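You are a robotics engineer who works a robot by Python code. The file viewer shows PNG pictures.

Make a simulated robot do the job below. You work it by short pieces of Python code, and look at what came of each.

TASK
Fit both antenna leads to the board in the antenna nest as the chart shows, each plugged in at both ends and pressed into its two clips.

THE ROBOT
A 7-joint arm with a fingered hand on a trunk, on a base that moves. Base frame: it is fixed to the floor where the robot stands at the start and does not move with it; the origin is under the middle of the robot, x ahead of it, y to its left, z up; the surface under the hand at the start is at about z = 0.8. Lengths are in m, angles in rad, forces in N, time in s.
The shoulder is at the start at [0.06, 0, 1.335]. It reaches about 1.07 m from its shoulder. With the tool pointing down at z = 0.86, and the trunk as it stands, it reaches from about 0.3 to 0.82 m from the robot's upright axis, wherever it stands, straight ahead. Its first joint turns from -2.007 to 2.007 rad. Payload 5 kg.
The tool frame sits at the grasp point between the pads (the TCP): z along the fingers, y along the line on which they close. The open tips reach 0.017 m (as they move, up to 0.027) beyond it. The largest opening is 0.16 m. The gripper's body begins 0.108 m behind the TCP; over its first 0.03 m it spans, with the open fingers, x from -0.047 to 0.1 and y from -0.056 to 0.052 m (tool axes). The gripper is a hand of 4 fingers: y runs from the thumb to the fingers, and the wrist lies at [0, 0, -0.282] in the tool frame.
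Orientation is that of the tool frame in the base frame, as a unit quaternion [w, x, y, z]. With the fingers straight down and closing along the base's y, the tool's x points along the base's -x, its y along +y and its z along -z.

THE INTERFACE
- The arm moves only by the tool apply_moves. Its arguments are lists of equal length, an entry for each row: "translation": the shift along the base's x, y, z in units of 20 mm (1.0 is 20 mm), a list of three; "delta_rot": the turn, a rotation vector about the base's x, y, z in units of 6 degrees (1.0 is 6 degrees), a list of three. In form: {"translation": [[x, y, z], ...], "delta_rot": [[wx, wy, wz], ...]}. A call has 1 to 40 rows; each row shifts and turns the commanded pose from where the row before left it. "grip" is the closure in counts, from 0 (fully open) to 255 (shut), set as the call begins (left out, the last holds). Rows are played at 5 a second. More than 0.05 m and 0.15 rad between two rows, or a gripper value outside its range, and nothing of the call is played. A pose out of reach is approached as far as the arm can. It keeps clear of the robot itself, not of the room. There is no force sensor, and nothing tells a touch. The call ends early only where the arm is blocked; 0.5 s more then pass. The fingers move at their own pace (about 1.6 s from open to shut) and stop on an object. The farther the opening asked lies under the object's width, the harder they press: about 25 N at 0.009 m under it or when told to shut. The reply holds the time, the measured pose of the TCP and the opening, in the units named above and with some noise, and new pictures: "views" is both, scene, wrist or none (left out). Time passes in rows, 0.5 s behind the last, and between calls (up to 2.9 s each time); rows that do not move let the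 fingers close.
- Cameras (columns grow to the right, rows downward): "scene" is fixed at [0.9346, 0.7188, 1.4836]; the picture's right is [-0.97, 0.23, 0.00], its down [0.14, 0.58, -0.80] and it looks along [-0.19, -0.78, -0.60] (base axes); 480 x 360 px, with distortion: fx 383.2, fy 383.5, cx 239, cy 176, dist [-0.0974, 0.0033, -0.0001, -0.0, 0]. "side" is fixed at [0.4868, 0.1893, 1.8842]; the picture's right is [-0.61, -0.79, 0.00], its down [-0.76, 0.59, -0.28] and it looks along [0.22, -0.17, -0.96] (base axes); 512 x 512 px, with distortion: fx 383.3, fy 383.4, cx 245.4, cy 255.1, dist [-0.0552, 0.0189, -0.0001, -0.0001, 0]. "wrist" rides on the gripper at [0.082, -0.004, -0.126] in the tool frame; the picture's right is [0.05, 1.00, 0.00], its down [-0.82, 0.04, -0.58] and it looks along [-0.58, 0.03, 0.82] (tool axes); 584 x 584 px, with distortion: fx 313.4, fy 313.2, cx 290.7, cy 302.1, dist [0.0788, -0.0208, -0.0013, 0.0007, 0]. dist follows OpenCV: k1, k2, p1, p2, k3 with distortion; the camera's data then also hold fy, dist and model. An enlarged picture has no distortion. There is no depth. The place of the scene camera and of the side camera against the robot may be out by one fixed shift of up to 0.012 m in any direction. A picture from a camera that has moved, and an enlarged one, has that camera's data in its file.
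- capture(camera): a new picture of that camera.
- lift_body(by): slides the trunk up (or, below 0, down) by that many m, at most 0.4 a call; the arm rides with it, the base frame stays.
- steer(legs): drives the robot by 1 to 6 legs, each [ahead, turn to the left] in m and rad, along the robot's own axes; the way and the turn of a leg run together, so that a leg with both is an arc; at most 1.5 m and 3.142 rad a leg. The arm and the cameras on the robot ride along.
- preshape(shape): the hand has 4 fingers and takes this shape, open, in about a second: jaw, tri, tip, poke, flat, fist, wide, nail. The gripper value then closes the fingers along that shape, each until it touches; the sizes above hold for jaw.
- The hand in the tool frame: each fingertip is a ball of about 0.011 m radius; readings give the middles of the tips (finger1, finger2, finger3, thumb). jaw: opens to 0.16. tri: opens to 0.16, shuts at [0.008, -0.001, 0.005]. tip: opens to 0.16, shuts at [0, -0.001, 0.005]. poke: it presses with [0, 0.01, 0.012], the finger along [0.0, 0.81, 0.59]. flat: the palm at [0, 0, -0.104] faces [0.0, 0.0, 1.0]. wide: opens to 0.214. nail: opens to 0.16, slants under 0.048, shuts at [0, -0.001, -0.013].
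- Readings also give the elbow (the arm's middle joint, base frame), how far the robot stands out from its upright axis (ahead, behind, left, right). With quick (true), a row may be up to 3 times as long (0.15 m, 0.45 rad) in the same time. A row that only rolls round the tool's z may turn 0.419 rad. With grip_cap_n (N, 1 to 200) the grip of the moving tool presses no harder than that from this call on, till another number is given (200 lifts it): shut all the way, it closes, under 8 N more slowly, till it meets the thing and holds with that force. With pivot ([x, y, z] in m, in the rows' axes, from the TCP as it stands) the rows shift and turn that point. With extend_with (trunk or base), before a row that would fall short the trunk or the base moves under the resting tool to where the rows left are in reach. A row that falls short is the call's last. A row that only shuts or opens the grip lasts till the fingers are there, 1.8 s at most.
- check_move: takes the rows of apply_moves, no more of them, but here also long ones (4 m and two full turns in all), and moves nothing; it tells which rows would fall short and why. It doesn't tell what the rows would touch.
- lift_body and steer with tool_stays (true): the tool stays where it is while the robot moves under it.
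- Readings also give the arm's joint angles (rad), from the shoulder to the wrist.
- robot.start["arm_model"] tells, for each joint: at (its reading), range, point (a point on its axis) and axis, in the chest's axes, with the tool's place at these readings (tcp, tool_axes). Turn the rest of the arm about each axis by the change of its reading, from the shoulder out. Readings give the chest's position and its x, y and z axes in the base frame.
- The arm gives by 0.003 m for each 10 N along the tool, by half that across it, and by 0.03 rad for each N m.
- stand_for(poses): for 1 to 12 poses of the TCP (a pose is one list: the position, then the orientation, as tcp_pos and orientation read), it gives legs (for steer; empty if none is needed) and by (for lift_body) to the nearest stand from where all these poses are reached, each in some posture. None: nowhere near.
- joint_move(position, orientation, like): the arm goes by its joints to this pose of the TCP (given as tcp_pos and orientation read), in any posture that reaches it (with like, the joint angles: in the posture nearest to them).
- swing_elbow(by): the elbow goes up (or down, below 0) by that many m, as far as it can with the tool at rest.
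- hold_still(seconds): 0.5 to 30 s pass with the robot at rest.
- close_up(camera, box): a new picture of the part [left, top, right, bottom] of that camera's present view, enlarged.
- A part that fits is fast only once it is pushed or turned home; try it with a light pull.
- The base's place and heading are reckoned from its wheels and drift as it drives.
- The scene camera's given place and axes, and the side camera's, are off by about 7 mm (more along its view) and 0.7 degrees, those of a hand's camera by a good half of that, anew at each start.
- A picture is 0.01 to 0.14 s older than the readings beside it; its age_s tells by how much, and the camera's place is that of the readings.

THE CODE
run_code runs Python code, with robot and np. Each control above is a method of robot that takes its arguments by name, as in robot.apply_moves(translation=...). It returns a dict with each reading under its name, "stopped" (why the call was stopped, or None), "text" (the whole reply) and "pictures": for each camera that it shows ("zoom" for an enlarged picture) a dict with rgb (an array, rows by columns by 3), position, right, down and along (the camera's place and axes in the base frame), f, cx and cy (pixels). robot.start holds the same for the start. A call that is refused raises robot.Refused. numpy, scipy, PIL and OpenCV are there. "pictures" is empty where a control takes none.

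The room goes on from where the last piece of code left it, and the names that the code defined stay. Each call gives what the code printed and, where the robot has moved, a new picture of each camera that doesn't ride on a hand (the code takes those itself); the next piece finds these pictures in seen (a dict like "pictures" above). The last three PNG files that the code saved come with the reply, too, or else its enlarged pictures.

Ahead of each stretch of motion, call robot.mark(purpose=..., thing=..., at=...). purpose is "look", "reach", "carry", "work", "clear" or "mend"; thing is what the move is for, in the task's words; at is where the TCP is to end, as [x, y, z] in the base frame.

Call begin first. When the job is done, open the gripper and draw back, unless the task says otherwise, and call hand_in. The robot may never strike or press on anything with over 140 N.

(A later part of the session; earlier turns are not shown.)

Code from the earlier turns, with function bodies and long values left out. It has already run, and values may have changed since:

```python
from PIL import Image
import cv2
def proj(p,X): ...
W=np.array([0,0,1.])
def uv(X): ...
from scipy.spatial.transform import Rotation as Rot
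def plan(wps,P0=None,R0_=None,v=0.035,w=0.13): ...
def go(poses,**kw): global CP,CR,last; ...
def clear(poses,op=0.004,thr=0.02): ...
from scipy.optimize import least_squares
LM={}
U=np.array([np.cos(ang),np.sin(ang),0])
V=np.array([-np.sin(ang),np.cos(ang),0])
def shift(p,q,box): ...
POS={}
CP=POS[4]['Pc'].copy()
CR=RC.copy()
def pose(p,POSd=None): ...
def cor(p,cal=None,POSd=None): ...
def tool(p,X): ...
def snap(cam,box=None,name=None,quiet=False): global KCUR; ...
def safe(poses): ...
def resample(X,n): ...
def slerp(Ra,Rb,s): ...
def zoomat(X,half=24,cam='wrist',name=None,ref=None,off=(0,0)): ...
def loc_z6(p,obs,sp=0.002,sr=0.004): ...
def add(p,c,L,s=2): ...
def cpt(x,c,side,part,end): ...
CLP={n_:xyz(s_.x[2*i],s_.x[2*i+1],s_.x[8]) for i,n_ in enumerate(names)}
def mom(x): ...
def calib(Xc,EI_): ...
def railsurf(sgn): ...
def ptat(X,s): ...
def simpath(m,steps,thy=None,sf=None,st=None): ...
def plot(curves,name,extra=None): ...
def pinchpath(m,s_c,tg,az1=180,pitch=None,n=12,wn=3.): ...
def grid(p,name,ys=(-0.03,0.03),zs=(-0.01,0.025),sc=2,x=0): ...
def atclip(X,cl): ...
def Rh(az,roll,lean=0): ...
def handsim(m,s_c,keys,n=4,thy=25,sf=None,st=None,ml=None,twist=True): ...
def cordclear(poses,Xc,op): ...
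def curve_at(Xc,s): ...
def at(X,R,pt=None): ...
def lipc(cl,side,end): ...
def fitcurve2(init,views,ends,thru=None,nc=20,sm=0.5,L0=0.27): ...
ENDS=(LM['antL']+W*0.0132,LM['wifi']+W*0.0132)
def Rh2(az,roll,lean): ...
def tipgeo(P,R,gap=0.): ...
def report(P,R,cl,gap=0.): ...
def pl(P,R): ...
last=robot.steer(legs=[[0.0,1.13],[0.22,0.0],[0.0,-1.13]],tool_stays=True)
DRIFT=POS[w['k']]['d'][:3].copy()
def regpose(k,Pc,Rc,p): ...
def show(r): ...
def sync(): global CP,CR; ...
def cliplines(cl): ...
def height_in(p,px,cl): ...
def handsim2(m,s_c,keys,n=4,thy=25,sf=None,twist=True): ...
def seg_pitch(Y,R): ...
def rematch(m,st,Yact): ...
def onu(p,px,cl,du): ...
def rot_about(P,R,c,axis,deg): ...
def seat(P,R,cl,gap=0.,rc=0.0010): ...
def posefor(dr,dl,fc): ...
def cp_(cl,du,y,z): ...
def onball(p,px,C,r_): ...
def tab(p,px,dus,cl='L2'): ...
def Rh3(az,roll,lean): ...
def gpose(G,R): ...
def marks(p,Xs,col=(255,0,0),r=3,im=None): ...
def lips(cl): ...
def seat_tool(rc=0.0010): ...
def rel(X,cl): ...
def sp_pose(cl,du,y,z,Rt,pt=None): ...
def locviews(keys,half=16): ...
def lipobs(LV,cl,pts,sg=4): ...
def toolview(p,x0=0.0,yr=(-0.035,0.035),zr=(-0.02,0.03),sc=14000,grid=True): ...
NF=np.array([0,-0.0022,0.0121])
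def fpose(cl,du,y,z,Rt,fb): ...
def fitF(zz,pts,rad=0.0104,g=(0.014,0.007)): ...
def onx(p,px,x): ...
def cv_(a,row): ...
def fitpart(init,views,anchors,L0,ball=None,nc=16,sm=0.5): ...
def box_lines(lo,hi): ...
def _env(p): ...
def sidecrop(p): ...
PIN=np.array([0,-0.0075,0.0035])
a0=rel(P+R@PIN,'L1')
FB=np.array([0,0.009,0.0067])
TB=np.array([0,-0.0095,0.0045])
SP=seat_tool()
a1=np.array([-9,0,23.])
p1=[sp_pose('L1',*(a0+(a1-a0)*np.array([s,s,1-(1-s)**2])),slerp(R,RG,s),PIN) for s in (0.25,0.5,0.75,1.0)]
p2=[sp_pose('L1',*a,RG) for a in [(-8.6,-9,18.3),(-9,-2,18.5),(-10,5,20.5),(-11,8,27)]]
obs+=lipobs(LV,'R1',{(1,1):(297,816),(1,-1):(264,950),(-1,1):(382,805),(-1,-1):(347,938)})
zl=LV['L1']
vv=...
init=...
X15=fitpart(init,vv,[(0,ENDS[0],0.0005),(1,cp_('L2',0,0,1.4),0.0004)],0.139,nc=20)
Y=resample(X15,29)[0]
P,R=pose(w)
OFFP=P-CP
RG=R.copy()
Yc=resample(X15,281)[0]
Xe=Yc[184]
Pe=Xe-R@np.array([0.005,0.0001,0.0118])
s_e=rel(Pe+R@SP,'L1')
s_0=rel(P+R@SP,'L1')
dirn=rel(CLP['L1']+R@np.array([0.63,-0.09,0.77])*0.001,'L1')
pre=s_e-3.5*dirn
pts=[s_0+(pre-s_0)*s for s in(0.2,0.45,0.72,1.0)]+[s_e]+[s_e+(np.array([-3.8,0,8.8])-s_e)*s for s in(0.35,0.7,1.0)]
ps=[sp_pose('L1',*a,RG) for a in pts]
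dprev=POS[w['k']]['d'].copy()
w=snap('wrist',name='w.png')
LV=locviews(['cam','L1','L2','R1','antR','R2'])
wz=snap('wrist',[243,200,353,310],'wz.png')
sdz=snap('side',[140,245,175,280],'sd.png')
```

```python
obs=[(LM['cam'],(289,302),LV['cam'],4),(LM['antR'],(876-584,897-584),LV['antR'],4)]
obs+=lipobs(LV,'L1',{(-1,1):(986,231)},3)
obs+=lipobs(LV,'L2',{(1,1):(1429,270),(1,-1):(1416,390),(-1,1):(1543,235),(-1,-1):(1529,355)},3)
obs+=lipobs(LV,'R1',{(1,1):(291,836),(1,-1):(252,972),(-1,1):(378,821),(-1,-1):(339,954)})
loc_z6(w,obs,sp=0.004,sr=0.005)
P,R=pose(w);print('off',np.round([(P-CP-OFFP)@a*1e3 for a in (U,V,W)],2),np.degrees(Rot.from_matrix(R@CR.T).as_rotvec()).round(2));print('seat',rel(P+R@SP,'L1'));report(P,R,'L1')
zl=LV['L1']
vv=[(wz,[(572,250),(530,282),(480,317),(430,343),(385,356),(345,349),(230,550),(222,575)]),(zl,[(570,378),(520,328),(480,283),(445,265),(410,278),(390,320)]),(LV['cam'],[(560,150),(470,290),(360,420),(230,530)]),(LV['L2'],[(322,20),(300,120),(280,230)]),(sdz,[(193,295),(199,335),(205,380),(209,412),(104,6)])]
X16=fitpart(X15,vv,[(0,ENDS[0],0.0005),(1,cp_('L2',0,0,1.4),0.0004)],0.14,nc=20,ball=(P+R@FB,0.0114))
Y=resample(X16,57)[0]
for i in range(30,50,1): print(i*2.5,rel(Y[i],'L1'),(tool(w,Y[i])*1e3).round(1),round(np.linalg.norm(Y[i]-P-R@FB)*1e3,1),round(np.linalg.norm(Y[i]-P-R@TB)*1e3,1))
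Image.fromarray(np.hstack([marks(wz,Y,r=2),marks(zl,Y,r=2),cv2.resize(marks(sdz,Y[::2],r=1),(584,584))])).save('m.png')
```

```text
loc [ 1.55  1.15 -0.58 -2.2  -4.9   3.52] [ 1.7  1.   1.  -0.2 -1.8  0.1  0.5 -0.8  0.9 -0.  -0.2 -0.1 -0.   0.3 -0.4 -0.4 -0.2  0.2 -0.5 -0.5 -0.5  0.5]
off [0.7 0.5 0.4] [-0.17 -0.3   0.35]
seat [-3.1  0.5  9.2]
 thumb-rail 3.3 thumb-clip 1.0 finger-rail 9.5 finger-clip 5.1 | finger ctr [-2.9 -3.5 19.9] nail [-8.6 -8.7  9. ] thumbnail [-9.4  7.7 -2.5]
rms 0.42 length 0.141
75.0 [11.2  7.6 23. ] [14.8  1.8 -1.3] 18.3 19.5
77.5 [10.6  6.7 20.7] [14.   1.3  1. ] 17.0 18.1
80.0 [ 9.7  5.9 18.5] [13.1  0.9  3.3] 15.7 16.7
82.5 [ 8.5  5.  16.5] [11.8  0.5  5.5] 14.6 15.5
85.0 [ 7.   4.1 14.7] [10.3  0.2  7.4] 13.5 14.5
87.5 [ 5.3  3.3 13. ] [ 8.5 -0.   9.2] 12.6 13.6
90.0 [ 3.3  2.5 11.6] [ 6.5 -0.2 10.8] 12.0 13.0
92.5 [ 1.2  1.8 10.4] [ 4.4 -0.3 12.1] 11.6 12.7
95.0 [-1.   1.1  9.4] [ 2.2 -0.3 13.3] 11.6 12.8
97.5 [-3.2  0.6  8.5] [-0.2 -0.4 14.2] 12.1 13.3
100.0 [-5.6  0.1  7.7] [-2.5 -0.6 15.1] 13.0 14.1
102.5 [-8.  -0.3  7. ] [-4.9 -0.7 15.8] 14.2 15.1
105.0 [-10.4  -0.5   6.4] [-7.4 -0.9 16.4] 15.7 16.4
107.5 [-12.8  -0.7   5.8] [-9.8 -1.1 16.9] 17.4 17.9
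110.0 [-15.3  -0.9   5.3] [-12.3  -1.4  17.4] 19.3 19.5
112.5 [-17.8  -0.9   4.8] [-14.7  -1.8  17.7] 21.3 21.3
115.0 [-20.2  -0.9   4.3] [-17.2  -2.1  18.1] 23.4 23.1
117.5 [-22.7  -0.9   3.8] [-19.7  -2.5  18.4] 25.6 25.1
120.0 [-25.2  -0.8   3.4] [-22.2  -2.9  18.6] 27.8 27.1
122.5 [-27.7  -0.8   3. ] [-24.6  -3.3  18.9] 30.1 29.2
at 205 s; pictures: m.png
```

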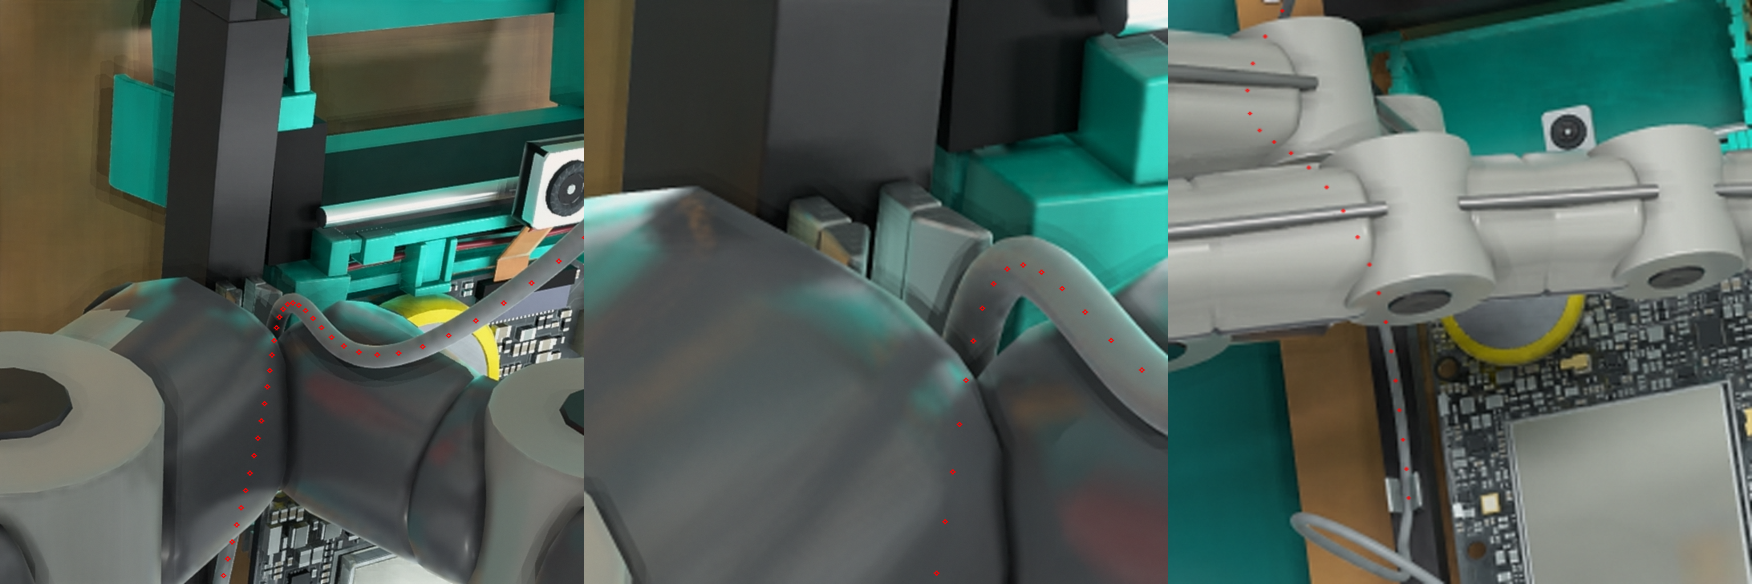

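```python
P,R=pose(w);OFFP=P-CP;OFFR=R@CR.T
pts=[(-1.5,-0.9,7.6),(0,-1.2,5.5),(0.3,-1.0,3.0),(0.3,-1.0,0.0)]
ps=[sp_pose('L1',*a,RG) for a in pts]
robot.mark(purpose='work',thing='grey lead, far left clip',at=list(ps[-1][0]-DRIFT))
r=go(ps)
dprev=POS[w['k']]['d'].copy()
w=snap('wrist',name='w.png');POS[w['k']]['d']=np.r_[CP+OFFP+W*0.003+V*0.002-POS[w['k']]['P'],dprev[3:]]
LV=locviews(['cam','L1','L2','R1','antR','R2']);wz=snap('wrist',[243,200,353,310],'wz.png');sdz=snap('side',[140,245,175,280],'sd.png')
```

```text
t 206.2 stopped None uv [0.0815 0.0436 0.8612] err mm [-0.5  2.5  3.9] deg [-0.09 -0.08  0.2 ]
 open 0.0004 tips [[0.0296, 0.1057, -0.0008], [-0.0002, 0.0087, 0.0061], [-0.0303, 0.104, -0.0011], [0.0002, -0.011, 0.0039]] q [-0.574, 1.255, -0.387, 1.473, -0.283, 0.986, 2.1] elbow [-0.14  0.11  1.42]
pose 85 reading-chain [-0.5  2.5  3.9] cam-chain [-1.1  3.7  3. ] [-0.09 -0.08  0.2 ]
w.png wrist id 475 f 313.4 c 290.7 302.1
wz.png wrist id 482 f 1668.3 c 253.6 540.3
sd.png side id 483 f 5557.5 c 1534.6 148.4
at 206 s; pictures: scene, side, m.png, wz.png, sd.png
```

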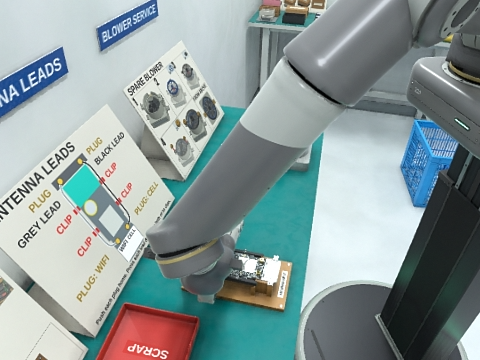

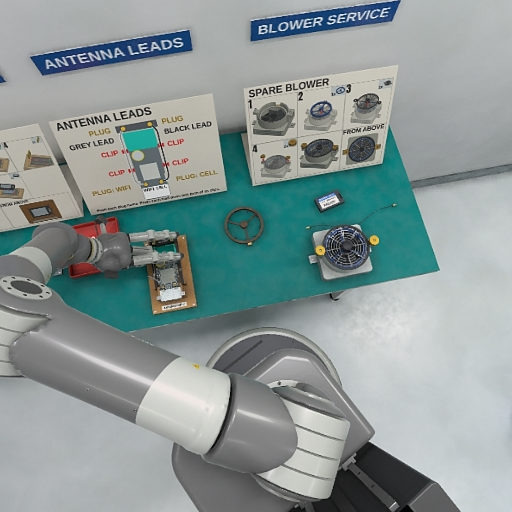

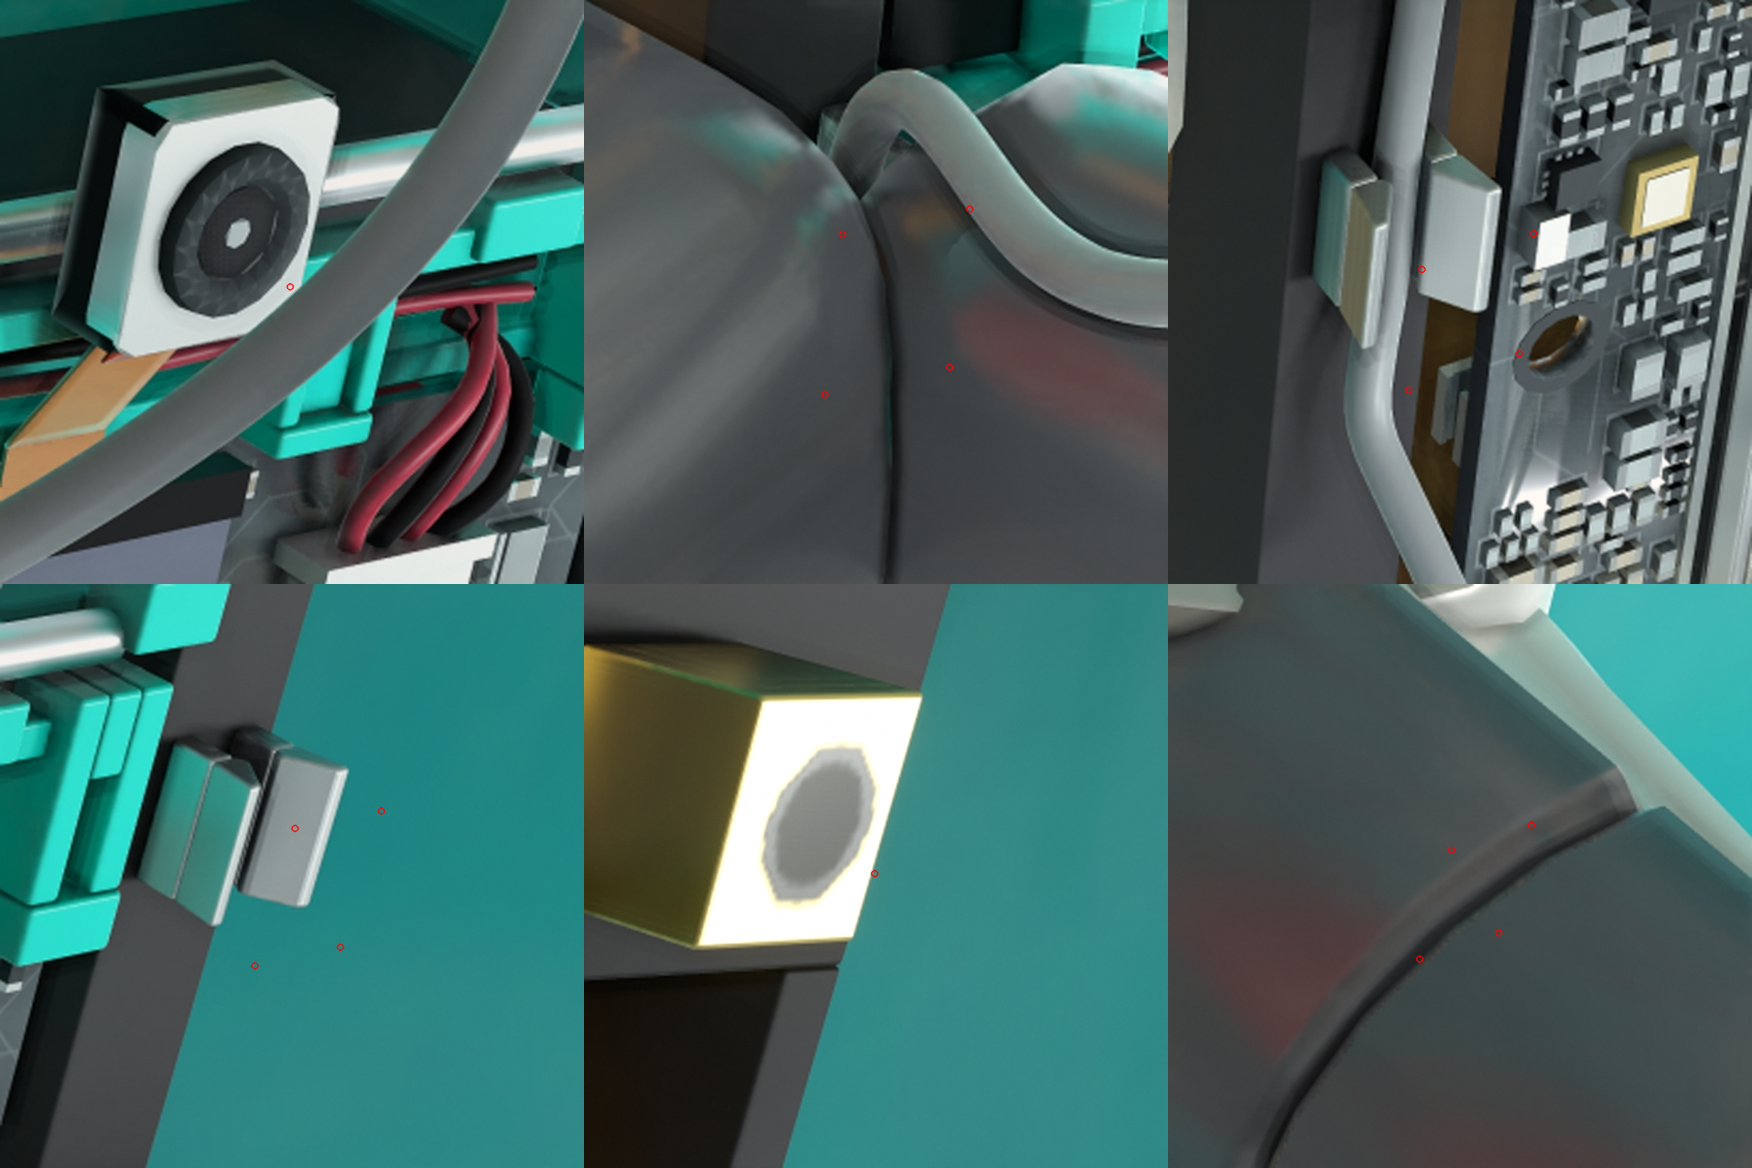

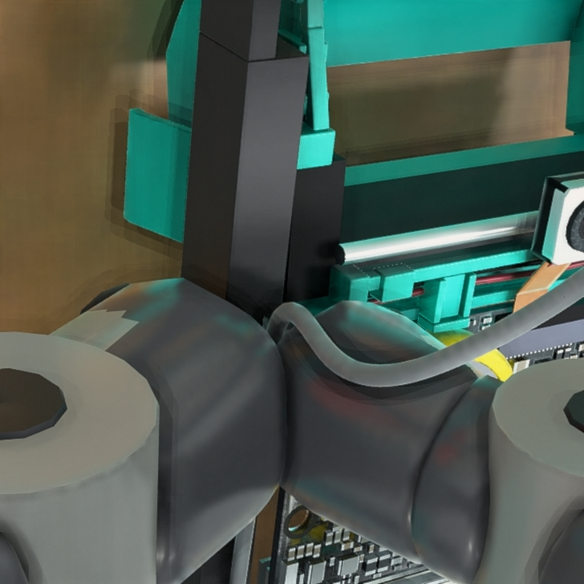

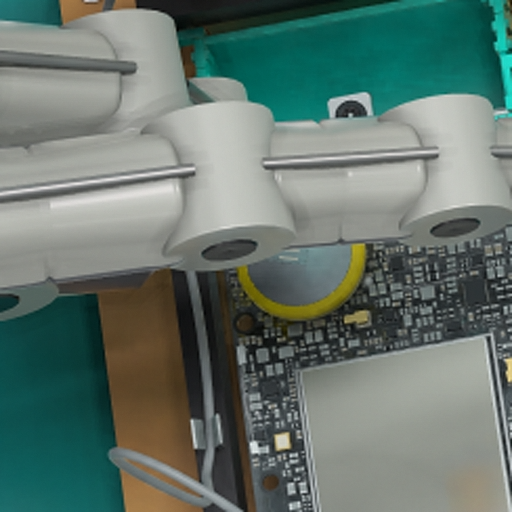

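```python
obs=[(LM['cam'],(238,233),LV['cam'],4),(LM['antR'],(819-584,824-584),LV['antR'],4)]
obs+=lipobs(LV,'L2',{(1,1):(1381,225),(1,-1):(1367,344),(-1,1):(1495,190),(-1,-1):(1481,308)},3)
obs+=lipobs(LV,'R1',{(1,1):(256,787),(1,-1):(216,922),(-1,1):(342,771),(-1,-1):(302,903)})
loc_z6(w,obs,sp=0.004,sr=0.005)
P,R=pose(w);print('off',np.round([(P-CP-OFFP)@a*1e3 for a in (U,V,W)],2),np.degrees(Rot.from_matrix(R@CR.T).as_rotvec()).round(2))
Fq=np.array([0,0.0093,0.0067]);Tq=np.array([0,-0.0107,0.004]);print('F',rel(P+R@Fq,'L1'),'nail',rel(P+R@(Fq+NF),'L1'),'T',rel(P+R@Tq,'L1'))
zl=LV['L1']
vv=[(wz,[(572,297),(530,323),(480,349),(430,367),(385,375),(350,367),(243,550),(236,575)]),(zl,[(570,292),(510,280),(450,240),(400,175),(355,115),(320,98),(290,115),(272,160)]),(LV['cam'],[(520,60),(430,200),(310,340),(170,450),(30,530)]),(LV['L2'],[(250,20),(238,90),(230,150)]),(sdz,[(195,280),(201,335),(206,380),(209,412),(106,6)])]
X17=fitpart(X16,vv,[(0,ENDS[0],0.0005),(1,cp_('L2',0,0,1.4),0.0004)],0.141,nc=20,ball=(P+R@Fq,0.0112))
Y=resample(X17,57)[0]
for i in range(32,48,1): print(i*2.5,rel(Y[i],'L1'),(tool(w,Y[i])*1e3).round(1),round(np.linalg.norm(Y[i]-P-R@Fq)*1e3,1),round(np.linalg.norm(Y[i]-P-R@Tq)*1e3,1))
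im=marks(zl,[cp_('L1',d,0,3.1) for d in (-3,0,3,6,9)],(0,255,0),im=marks(zl,lips('L1'),(0,0,255)))
Image.fromarray(np.hstack([marks(wz,Y,r=2),marks(zl,Y,r=2,im=im),cv2.resize(sidecrop(sdz),(324,584))])).save('m.png')
```

```text
loc [ 1.38  1.81  2.85 -0.1  -7.31  0.24] [ 0.7  1.5  0.4 -0.3  0.  -0.4  0.6  0.3 -0.5 -0.5 -0.4  0.3 -0.4 -0.6 -0.2  0.2 -0.1 -0.9 -0.1  0.3]
off [-0.96  1.13  4.99] [-0.06 -0.44  0.12]
F [-0.5 -4.1 15.8] nail [-0.2 -8.6  4.3] T [-1.4 14.3  7.7]
rms 0.51 length 0.1425
80.0 [11.1  5.5 14.2] [12.1  0.7  3.4] 15.2 16.6
82.5 [ 9.8  4.6 12.2] [10.7  0.4  5.6] 14.0 15.5
85.0 [ 8.2  3.7 10.4] [9.1 0.1 7.5] 13.0 14.6
87.5 [6.4 2.9 8.8] [ 7.3 -0.1  9.2] 12.1 13.9
90.0 [4.4 2.1 7.4] [ 5.2 -0.2 10.7] 11.6 13.5
92.5 [2.3 1.4 6.3] [ 3.  -0.3 12. ] 11.4 13.5
95.0 [0.  0.7 5.3] [ 0.7 -0.3 13.1] 11.6 13.8
97.5 [-2.3  0.2  4.5] [-1.7 -0.4 14. ] 12.2 14.5
100.0 [-4.7 -0.3  3.8] [-4.1 -0.4 14.8] 13.3 15.4
102.5 [-7.2 -0.6  3.2] [-6.6 -0.5 15.4] 14.7 16.6
105.0 [-9.7 -0.9  2.7] [-9.1 -0.7 15.8] 16.3 18.0
107.5 [-12.2  -1.    2.3] [-11.6  -0.8  16.2] 18.1 19.5
110.0 [-14.7  -1.1   2. ] [-14.1  -1.1  16.4] 20.0 21.1
112.5 [-17.2  -1.1   1.7] [-16.6  -1.3  16.6] 22.1 22.9
115.0 [-19.8  -1.1   1.5] [-19.1  -1.6  16.7] 24.2 24.7
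117.5 [-22.3  -1.    1.3] [-21.7  -1.8  16.8] 26.4 26.7
at 206 s; pictures: m.png
```

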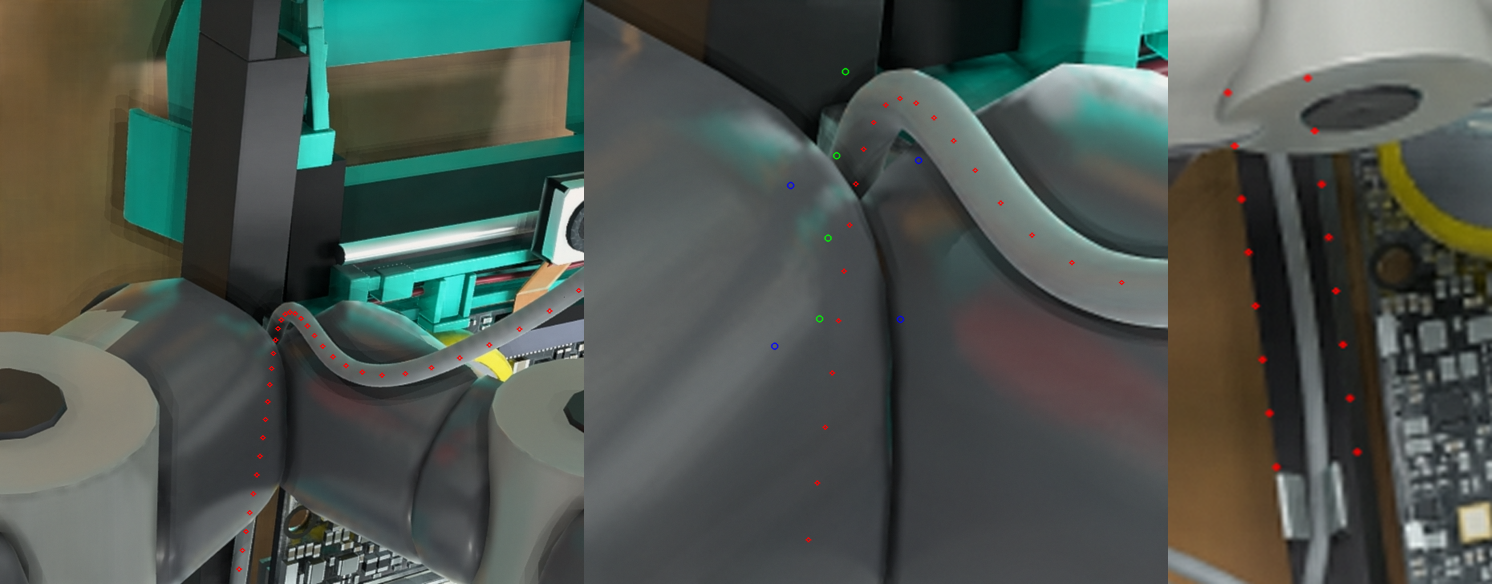

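```python
Npt=P+R@(Fq+NF);F247=np.array([0,0.0127,0.0066]);T247=np.array([0,-0.0152,0.004])
def pivot_pose(az,roll,fb,defl,shift=(0,0,0)):
    Rq=Rh3(az,roll,0);Pt=Npt+U*shift[0]*1e-3+V*shift[1]*1e-3-Rq@(fb+NF)
    return Pt,Rq,(Pt-(U*defl[0]+V*defl[1]+W*defl[2])*1e-3-OFFP,OFFR.T@Rq)
st1=[pivot_pose(4,36.5,Fq,(-0.8,0.3,6.0)),pivot_pose(5,41,Fq,(-0.6,-1.6,7.8))]
st2=[pivot_pose(a,r_,F247,d) for a,r_,d in [(6,43,(-0.5,-0.7,6.5)),(8.5,47,(-0.5,-0.7,6.3)),(11,51,(-0.5,-0.7,6.2)),(13,55,(-0.5,-0.8,6.0)),(15,59,(-0.5,-0.9,6.0))]]
for (Pt,Rq,c),fb,tb in [(s,Fq,Tq) for s in st1]+[(s,F247,T247) for s in st2]: print('F',rel(Pt+Rq@fb,'L1'),'T',rel(Pt+Rq@tb,'L1'))
clear([(Pt+Rq@np.array([0,d,0]),Rq) for Pt,Rq,c in st2[-2:] for d in(0,-0.005)],0.006,0.012)
safe([s[2] for s in st1+st2])
```

```text
F [-0.6 -3.1 15.3] T [-1.8 14.5  5.6]
F [-0.8 -2.3 14.9] T [-2.2 14.5  3.8]
F [-0.9 -2.  14.6] T [-3.2 20.1 -2.5]
F [-1.3 -1.3 14.2] T [-4.4 19.4 -4.5]
F [-1.8 -0.7 13.6] T [-5.5 18.5 -6.4]
F [-2.2 -0.1 13. ] T [-6.3 17.5 -8.3]
F [-2.6  0.4 12.4] T [ -6.9  16.4 -10.2]
clear {('nails', 'frame'): (-0.0028, 3), ('nails', 'board'): (0.0003, 2), ('thtip', 'frame'): (0.0009, 2), ('ftip', 'frame'): (-0.0047, 3), ('ftip', 'board'): (0.0013, 3), ('thtip', 'plate'): (0.0097, 3), ('thtip', 'board'): (0.0114, 2), ('nails', 'plate'): (0.0109, 3), ('th', 'table'): (0.0104, 3)}
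rows 7 net turn 29.8
at 206 s; pictures: scene, side
```

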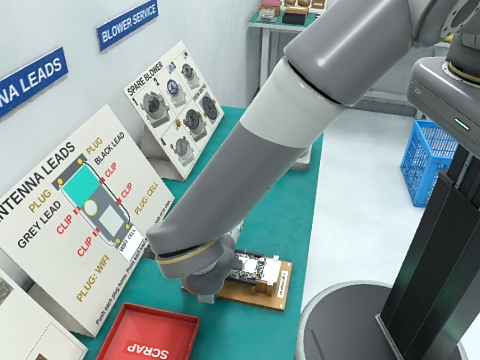

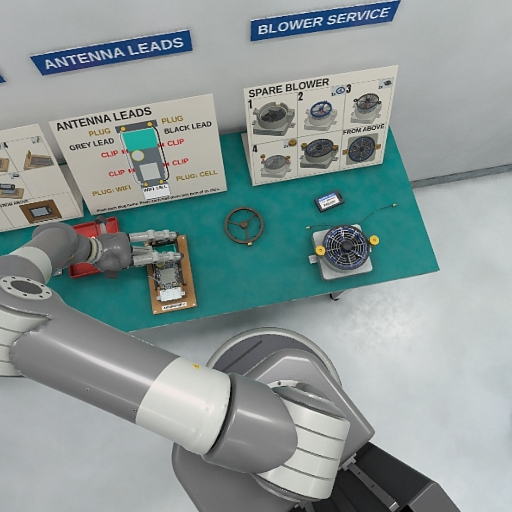

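```python
st1=[pivot_pose(3.5,36.5,Fq,(-2.0,0.3,5.5),(1.0,0,0)),pivot_pose(4,41,Fq,(-1.8,-1.6,7.6),(1.6,0,0))]
st2=[pivot_pose(a,r_,F247,d,(1.6,0,0)) for a,r_,d in [(4.5,43,(-1.2,-0.7,6.5)),(5.5,47,(-1.2,-0.7,6.3)),(6.5,51,(-1.2,-0.7,6.2)),(7.5,55,(-1.2,-0.8,6.0)),(8,59,(-1.2,-0.9,6.0))]]
Pt,Rq,c=st2[-1];print('F',rel(Pt+Rq@F247,'L1'),'T',rel(Pt+Rq@T247,'L1'))
clear([(Pt+U*0.001+Rq@np.array([0,d,0]),Rq) for Pt,Rq,c in st2[-2:] for d in(0,-0.005)],0.006,0.012)
safe([s[2] for s in st1+st2])
robot.mark(purpose='work',thing='grey lead, far left clip',at=list(st2[-1][2][0]-DRIFT))
r=go([s[2] for s in st1]);r=go([s[2] for s in st2],grip=247,grip_cap_n=14)
w=snap('wrist',name='w.png');POS[w['k']]['d']=np.r_[Pt-POS[w['k']]['P'],POS[80]['d'][3:]]
LV=locviews(['cam','L1','L2']);wz=snap('wrist',[253,220,343,310],'wz.png');sdz=snap('side',[140,245,175,280],'sd.png')
```

```text
F [ 0.1  0.6 12.4] T [ -2.2  17.  -10.2]
clear {('nails', 'frame'): (-0.0028, 3), ('nails', 'board'): (0.0003, 2), ('thtip', 'frame'): (0.0016, 2), ('ftip', 'frame'): (-0.0047, 3), ('ftip', 'board'): (0.0016, 3), ('th', 'tray'): (0.0014, 0), ('thtip', 'plate'): (0.0097, 3), ('nails', 'plate'): (0.0109, 3), ('th', 'table'): (0.0104, 3)}
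rows 7 net turn 27.9
t 207.1 stopped None uv [0.0828 0.0474 0.8573] err mm [-1.6  2.2  5.5] deg [-0.62  0.15 -0.34]
 open 0.0004 tips [[0.0303, 0.1064, -0.002], [-0.0004, 0.0102, 0.0058], [-0.0295, 0.1076, -0.0018], [0.0008, -0.0079, 0.0019]] q [-0.634, 1.388, -0.442, 1.29, -0.384, 1.239, 2.072] elbow [-0.15  0.12  1.37]
t 208.5 stopped None uv [0.0831 0.0494 0.8464] err mm [0.4 0.2 1.9] deg [-0.34 -0.03 -0.  ]
 open 0.0058 tips [[0.0299, 0.125, -0.0157], [-0.0004, 0.0173, 0.008], [-0.0301, 0.1236, -0.0149], [-0.0003, -0.0151, 0.0037]] q [-0.705, 1.648, -0.536, 0.962, -0.59, 1.655, 1.946] elbow [-0.18  0.13  1.27]
pose 86 reading-chain [0.4 0.2 1.9] cam-chain [-1.5  2.7  1.6] [-0.34 -0.03 -0.  ]
w.png wrist id 484 f 313.4 c 290.7 302.1
wz.png wrist id 488 f 2038.6 c 244.7 531.7
sd.png side id 489 f 5557.5 c 1534.6 148.4
at 208 s; pictures: scene, side, m.png, wz.png, sd.png
```

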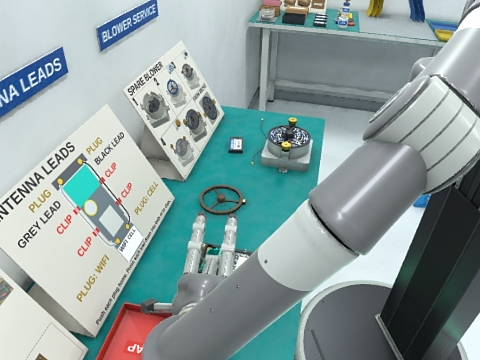

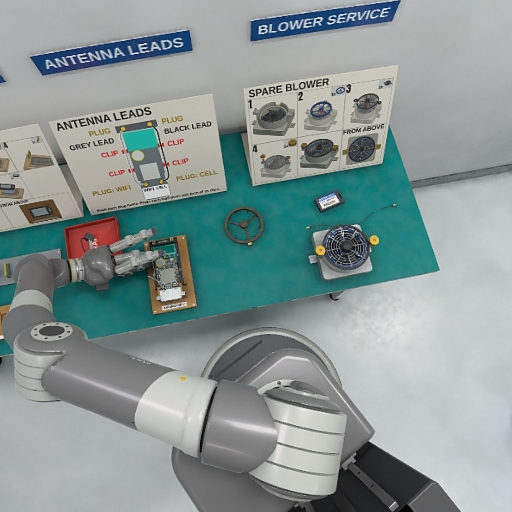

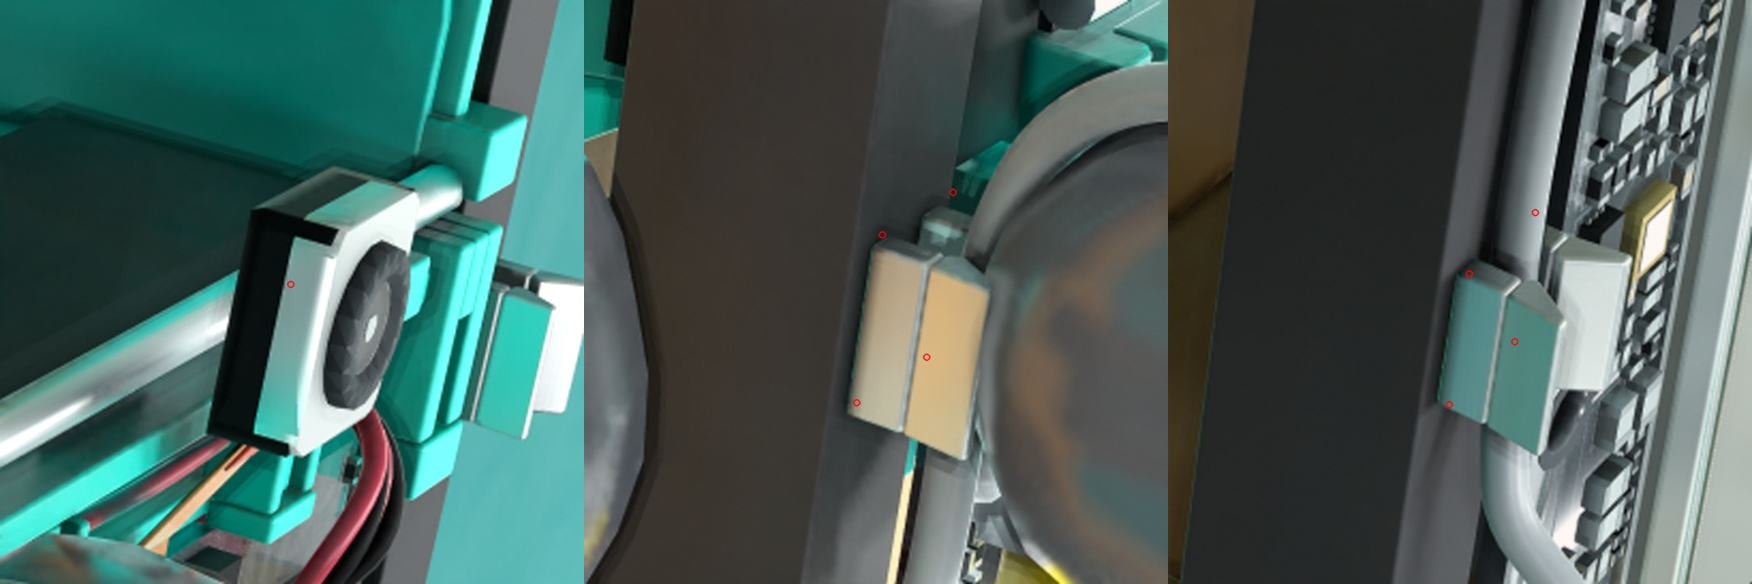

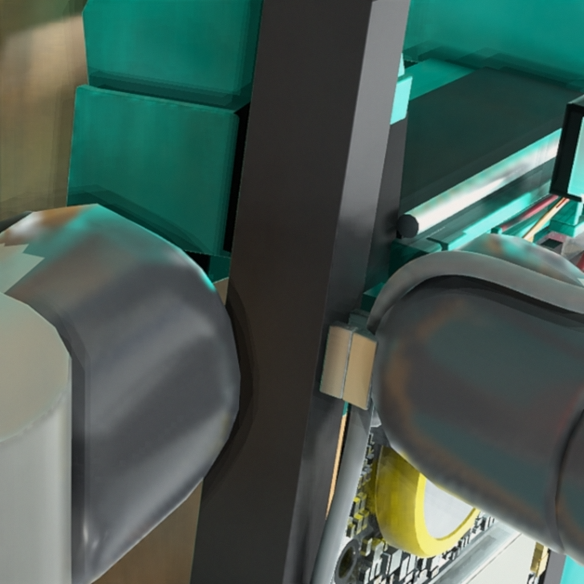

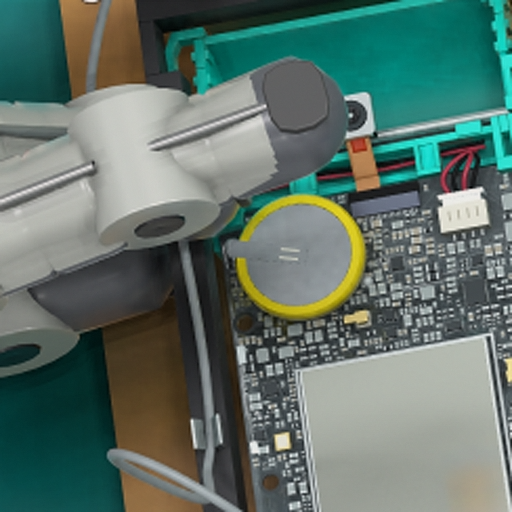

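```python
obs=[(LM['cam'],(371,328),LV['cam'],4)]
obs+=lipobs(LV,'L1',{(1,1):(988,288),(1,-1):(966,457)},4)
obs+=lipobs(LV,'L2',{(1,1):(1563,324),(1,-1):(1540,453),(-1,1):(1630,261),(-1,-1):(1607,388)},3)
obs+=[(cp_('L1',2.95,2.37,0),(875-584,247),LV['L1'],4),(cp_('L1',-2.95,2.37,0),(849-584,411),LV['L1'],4),(lipc('R1',1,1),(553,308),LV['cam'],4),(lipc('R1',1,-1),(525,436),LV['cam'],4)]
loc_z6(w,obs,sp=0.005,sr=0.005)
P,R=pose(w);print('off',np.round([(P-CP-OFFP)@a*1e3 for a in (U,V,W)],2),np.degrees(Rot.from_matrix(R@CR.T).as_rotvec()).round(2))
zl=LV['L1']
Fq=fitF(zl,[(396,360),(402,300),(418,245),(402,420),(425,485),(465,545)],0.0104,(0.017,0.007));print('F',rel(P+R@Fq,'L1'),'nail',[rel(P+R@(Fq+NF+[x,0,0]),'L1') for x in(-0.0043,0.0043)],'T',rel(P+R@T247,'L1'))
vv=[(wz,[(570,292),(530,280),(480,266),(440,264),(410,272),(352,450),(343,495),(330,550)]),(zl,[(570,92),(520,108),(470,142),(430,188),(403,235),(358,490),(350,560)]),(LV['L2'],[(392,20),(372,120),(352,240)]),(sdz,[(186,250),(194,300),(202,360),(208,410),(93,80),(98,40),(106,8)])]
X18=fitpart(X17,vv,[(0,ENDS[0],0.0005),(1,cp_('L2',0,0,1.4),0.0004)],0.1425,nc=22)
Y=resample(X18,58)[0]
for i in range(33,47,1): print(i*2.5,rel(Y[i],'L1'),round(np.linalg.norm(Y[i]-P-R@Fq)*1e3,1))
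im=marks(zl,[cp_('L1',d,0,1.1) for d in (-9,-6,-3,0,3,6,9)],(0,255,0));im=marks(zl,[cp_('L1',d,0,3.1) for d in (-9,-6,-3,0,3,6,9)],im=im);im=marks(zl,lips('L1'),(0,0,255),im=im)
Image.fromarray(np.hstack([cv2.resize(im,(1168,1168),interpolation=cv2.INTER_CUBIC),cv2.resize(sidecrop(sdz),(649,1168))])).save('m.png')
```

```text
loc [ 1.39  1.1   1.03 -4.61 -2.13  1.35] [ 3.5  0.4  0.1 -0.  -1.2 -0.4  0.3 -0.5  0.9 -0.1 -0.6 -0.3 -0.2  0.2 -0.8  0.  -0.6  0.9 -0.6 -0.3 -1.1  0.2]
off [-0.22 -0.04  2.47] [-0.41 -0.12  0.09]
ball [18.7  8.9] 0.1
F [ 1.7 -3.5 13. ] nail [array([ -1.3, -13.3,   4.9]), array([  7.2, -12.1,   4.9])] T [ -1.2  17.8 -13.7]
rms 0.44 length 0.1423
82.5 [11.6  6.1  8.9] 14.4
85.0 [10.1  5.   7.2] 13.3
87.5 [8.4 4.  5.8] 12.3
90.0 [6.4 3.  4.6] 11.5
92.5 [4.2 2.1 3.8] 11.0
95.0 [1.9 1.3 3.2] 10.9
97.5 [-0.5  0.7  2.9] 11.1
100.0 [-2.9  0.1  2.7] 11.9
102.5 [-5.4 -0.2  2.5] 13.0
105.0 [-7.9 -0.5  2.4] 14.6
107.5 [-10.4  -0.6   2.3] 16.3
110.0 [-12.9  -0.7   2.2] 18.3
112.5 [-15.3  -0.7   2.1] 20.4
115.0 [-17.8  -0.6   1.9] 22.6
at 208 s; pictures: m.png
```

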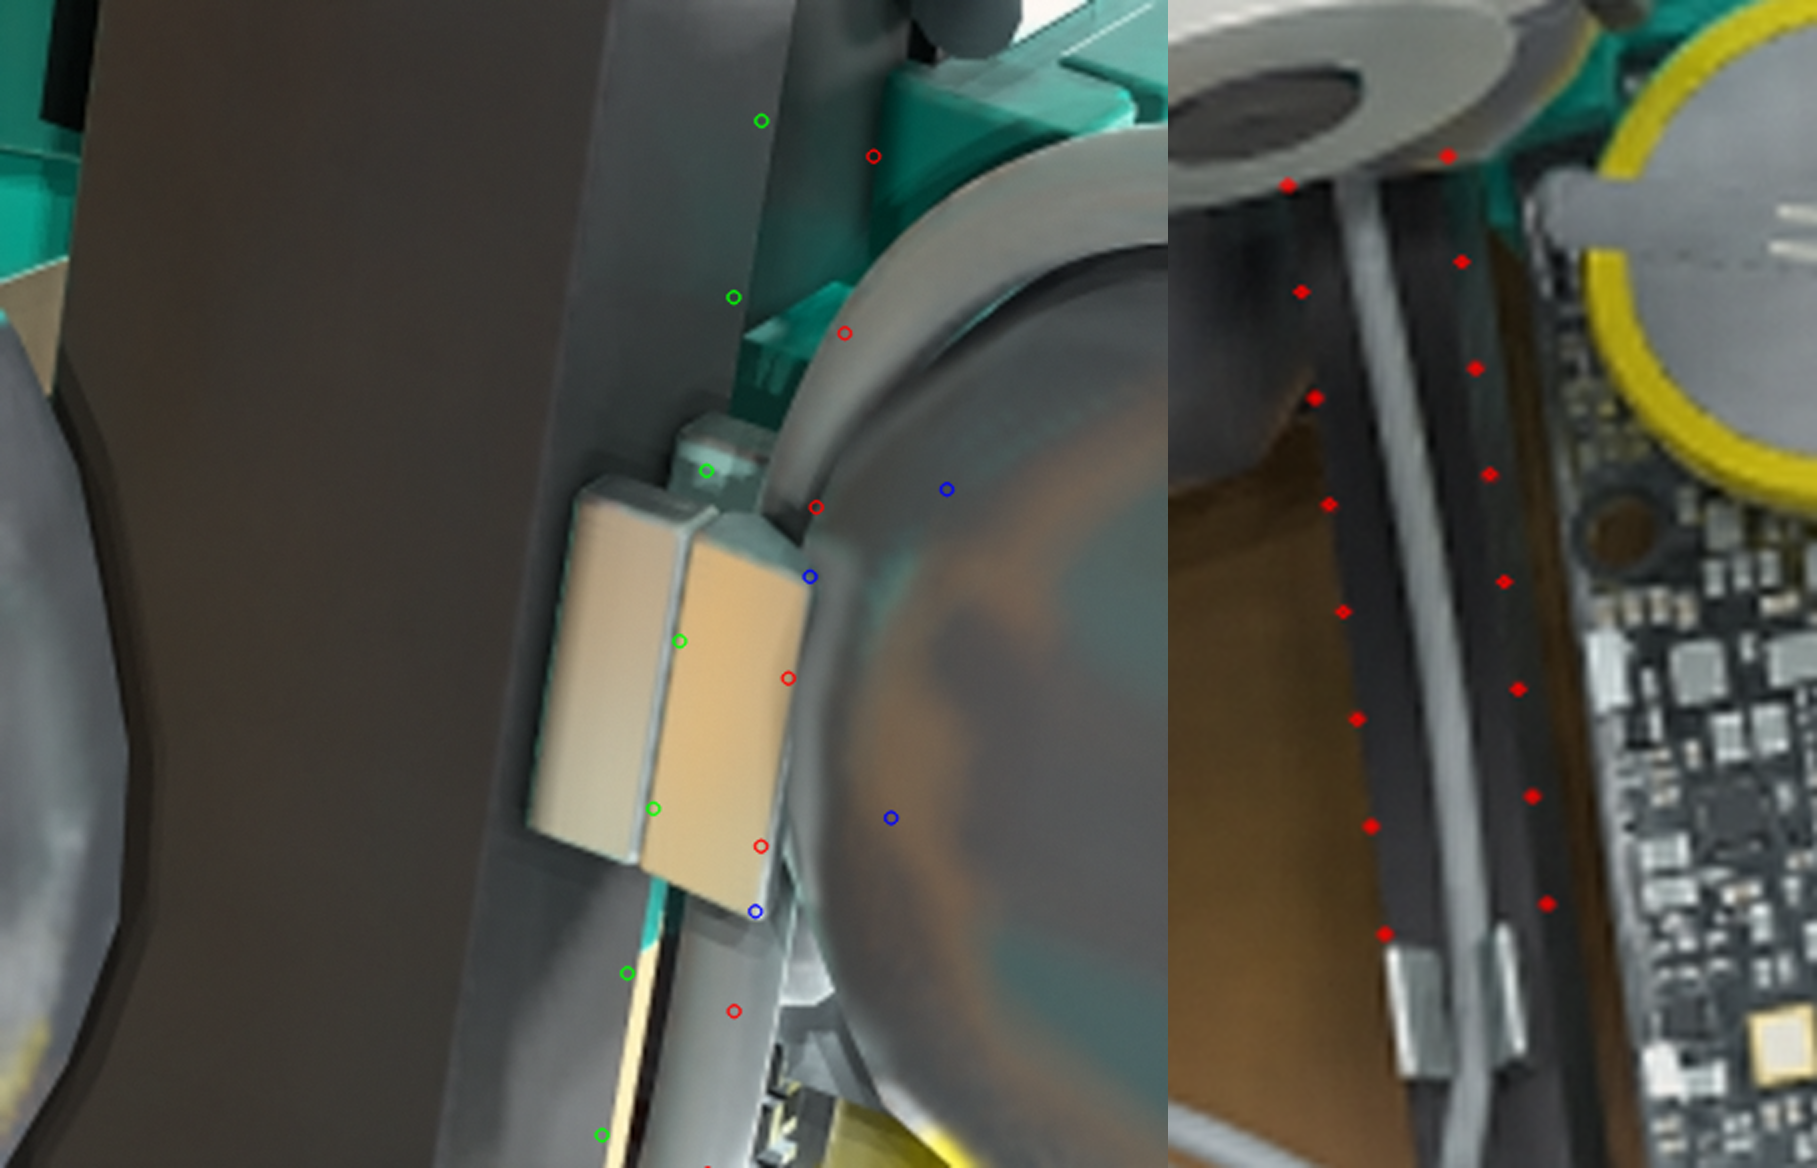

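```python
print(last['text'])
w=snap('wrist',None,'w.png')
wz=snap('wrist',[243,200,353,310],'wz.png')
sc=snap('scene',[180,225,260,285],'sc.png')
print(OFFP,Rot.from_matrix(OFFR).as_rotvec())
```

```text
time: 208.5
tcp_pos: [0.8766, 0.2278, 0.8462]
orientation: [0.487, 0.857, -0.146, -0.085]
opening: 0.0058
shape: tip
fingertips: [[0.0299, 0.125, -0.0157], [-0.0004, 0.0173, 0.008], [-0.0301, 0.1236, -0.0149], [-0.0003, -0.0151, 0.0037]]
joint angles: [-0.705, 1.648, -0.536, 0.962, -0.59, 1.655, 1.946]
elbow: [0.6776, 0.4246, 1.2677]
joints allow a turn about the tool's z of: [1.222, -5.061]
trunk travel left (down, up): [-0.941, 0.049]
robot x, y, heading: [0.3086, 0.1957, -0.017]
stands out: [0.71, 0.302, 0.345, 0.345]
chest position: [0.3093, 0.1972, 1.3321]
chest axes: [[0.9999, -0.0167, 0.0004], [0.0167, 0.9999, -0.0003], [-0.0004, 0.0003, 1.0]]
w.png wrist id 490 f 313.4 c 290.7 302.1
wz.png wrist id 491 f 1668.3 c 253.6 540.3
sc.png scene id 492 f 2253.0 c 352.9 -288.6
[ 0.0014  0.0016 -0.0008] [-0.003  -0.0052  0.0061]
at 208 s; pictures: w.png, wz.png, sc.png
```

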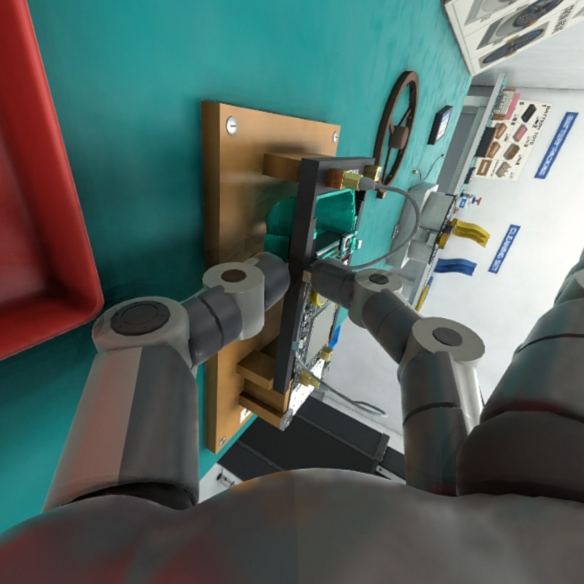

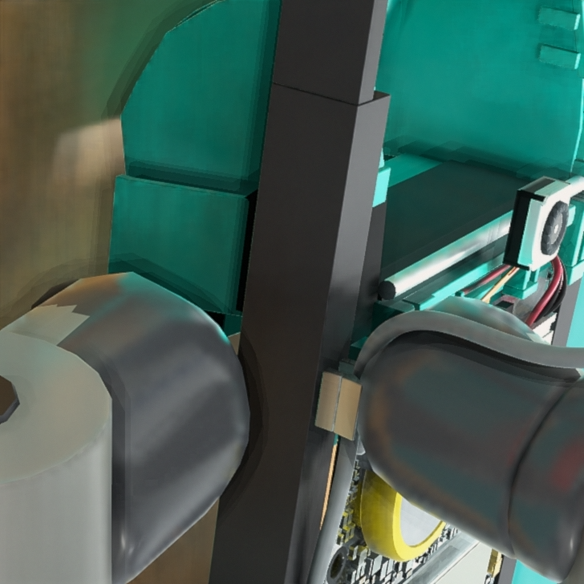

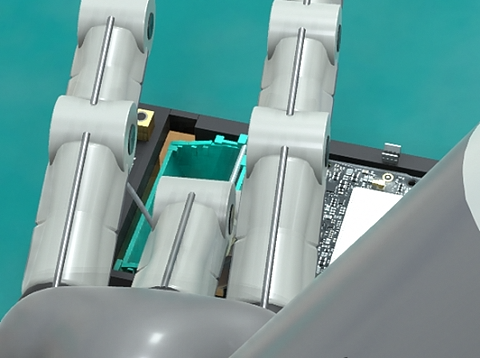

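```python
def mkrefs(Xs,half=16):
    return [(X,zoomat(X,half)) for X in Xs]
def autoloc(refs,prior,half=16,ps=90,sp=0.002,sr=0.004,minc=0.7):
    POS[w['k']]['d']=prior.copy();obs=[];sc_=[]
    for X,zr in refs:
        z=zoomat(X,half);c=np.round(proj(cor(zr),X)).astype(int);c0=proj(cor(zr),X)
        box=[c[0]-ps,c[1]-ps,c[0]+ps,c[1]+ps];dx,dy,m=shift(zr,z,box);sc_.append(m)
        if m>minc: obs.append((X,c0+[dx,dy],z,3))
    print('match',sc_)
    k=w['k']
    def f(x):
        return np.r_[np.ravel([(proj(cor(pp,None,{k:x}),X)-np.array(a))/s for X,a,pp,s in obs]),(x[:3]-prior[:3])/sp,(x[3:]-prior[3:])/sr]
    s=least_squares(f,prior,x_scale=0.001);POS[k]['d']=s.x;print('loc',(s.x*1000).round(2),s.fun[:-6].round(1))
RX=[LM['cam'],cp_('L1',0,3.2,1.0),cp_('L2',0,3,1.5),LM['antL'],LM['sFL'],LM['wifi']]
REFS=mkrefs(RX)
ims=[marks(z,[X]) for X,z in REFS]
Image.fromarray(np.vstack([np.hstack(ims[:3]),np.hstack(ims[3:])])).resize((1314,876)).save('m.png')
d86=POS[86]['d'].copy()
wz86=wz
Rq=Rh3(8,59,0)
print(rel(CP+OFFP+Rq@F247,'L1'))
robot.mark(purpose='work',thing='grey lead into its far clip',at=[float(x) for x in fpose('L1',1.3,3.0,5.4,Rq,F247)[0]-DRIFT])
go(plan([(*fpose('L1',1.3,3.0,5.4,Rq,F247),0.0004)]),grip_cap_n=22)
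w=snap('wrist',None,None)
autoloc(REFS,d86)
wz=snap('wrist',[243,200,353,310],'wz.png')
P,R=pose(w);print('defl',(uv(P)-uv(CP+OFFP))*1e3)
ft=np.array(last['fingertips']);print('F by reading',rel(P+R@(ft[1]*[0,1,1]+[0,0.0014,0.0009]),'L1'))
```

```text
[1.3 1.5 6.4]
t 210.0 stopped None uv [0.0836 0.0503 0.8498] err mm [ 0.6 -0.5  6.3] deg [-0.48  0.1  -0.06]
 open 0.0052 tips [[0.0299, 0.125, -0.0157], [0.0004, 0.0163, 0.0076], [-0.0301, 0.1236, -0.0149], [-0.0003, -0.0151, 0.0037]] q [-0.707, 1.649, -0.538, 0.958, -0.593, 1.66, 1.944] elbow [-0.18  0.13  1.27]
pose 87 reading-chain [ 0.6 -0.5  6.3] cam-chain [-1.8  0.6  3.3] [-0.48  0.1  -0.06]
None wrist id 499 f 313.4 c 290.7 302.1
match [0.99, 0.93, 1.0, 0.99, 0.99, 0.99]
loc [ 0.53  0.21  1.58 -5.98 -3.45  3.33] [ 0.2  0.   0.3  0.1 -0.4  0.  -0.1  0.2 -0.1 -0.1  0.1 -0.3]
wz.png wrist id 506 f 1668.3 c 253.6 540.3
defl [-0.3565 -1.7402  4.2653]
F by reading [ 1.5 -2.8 13.1]
at 210 s; pictures: scene, side, m.png, wz.png
```

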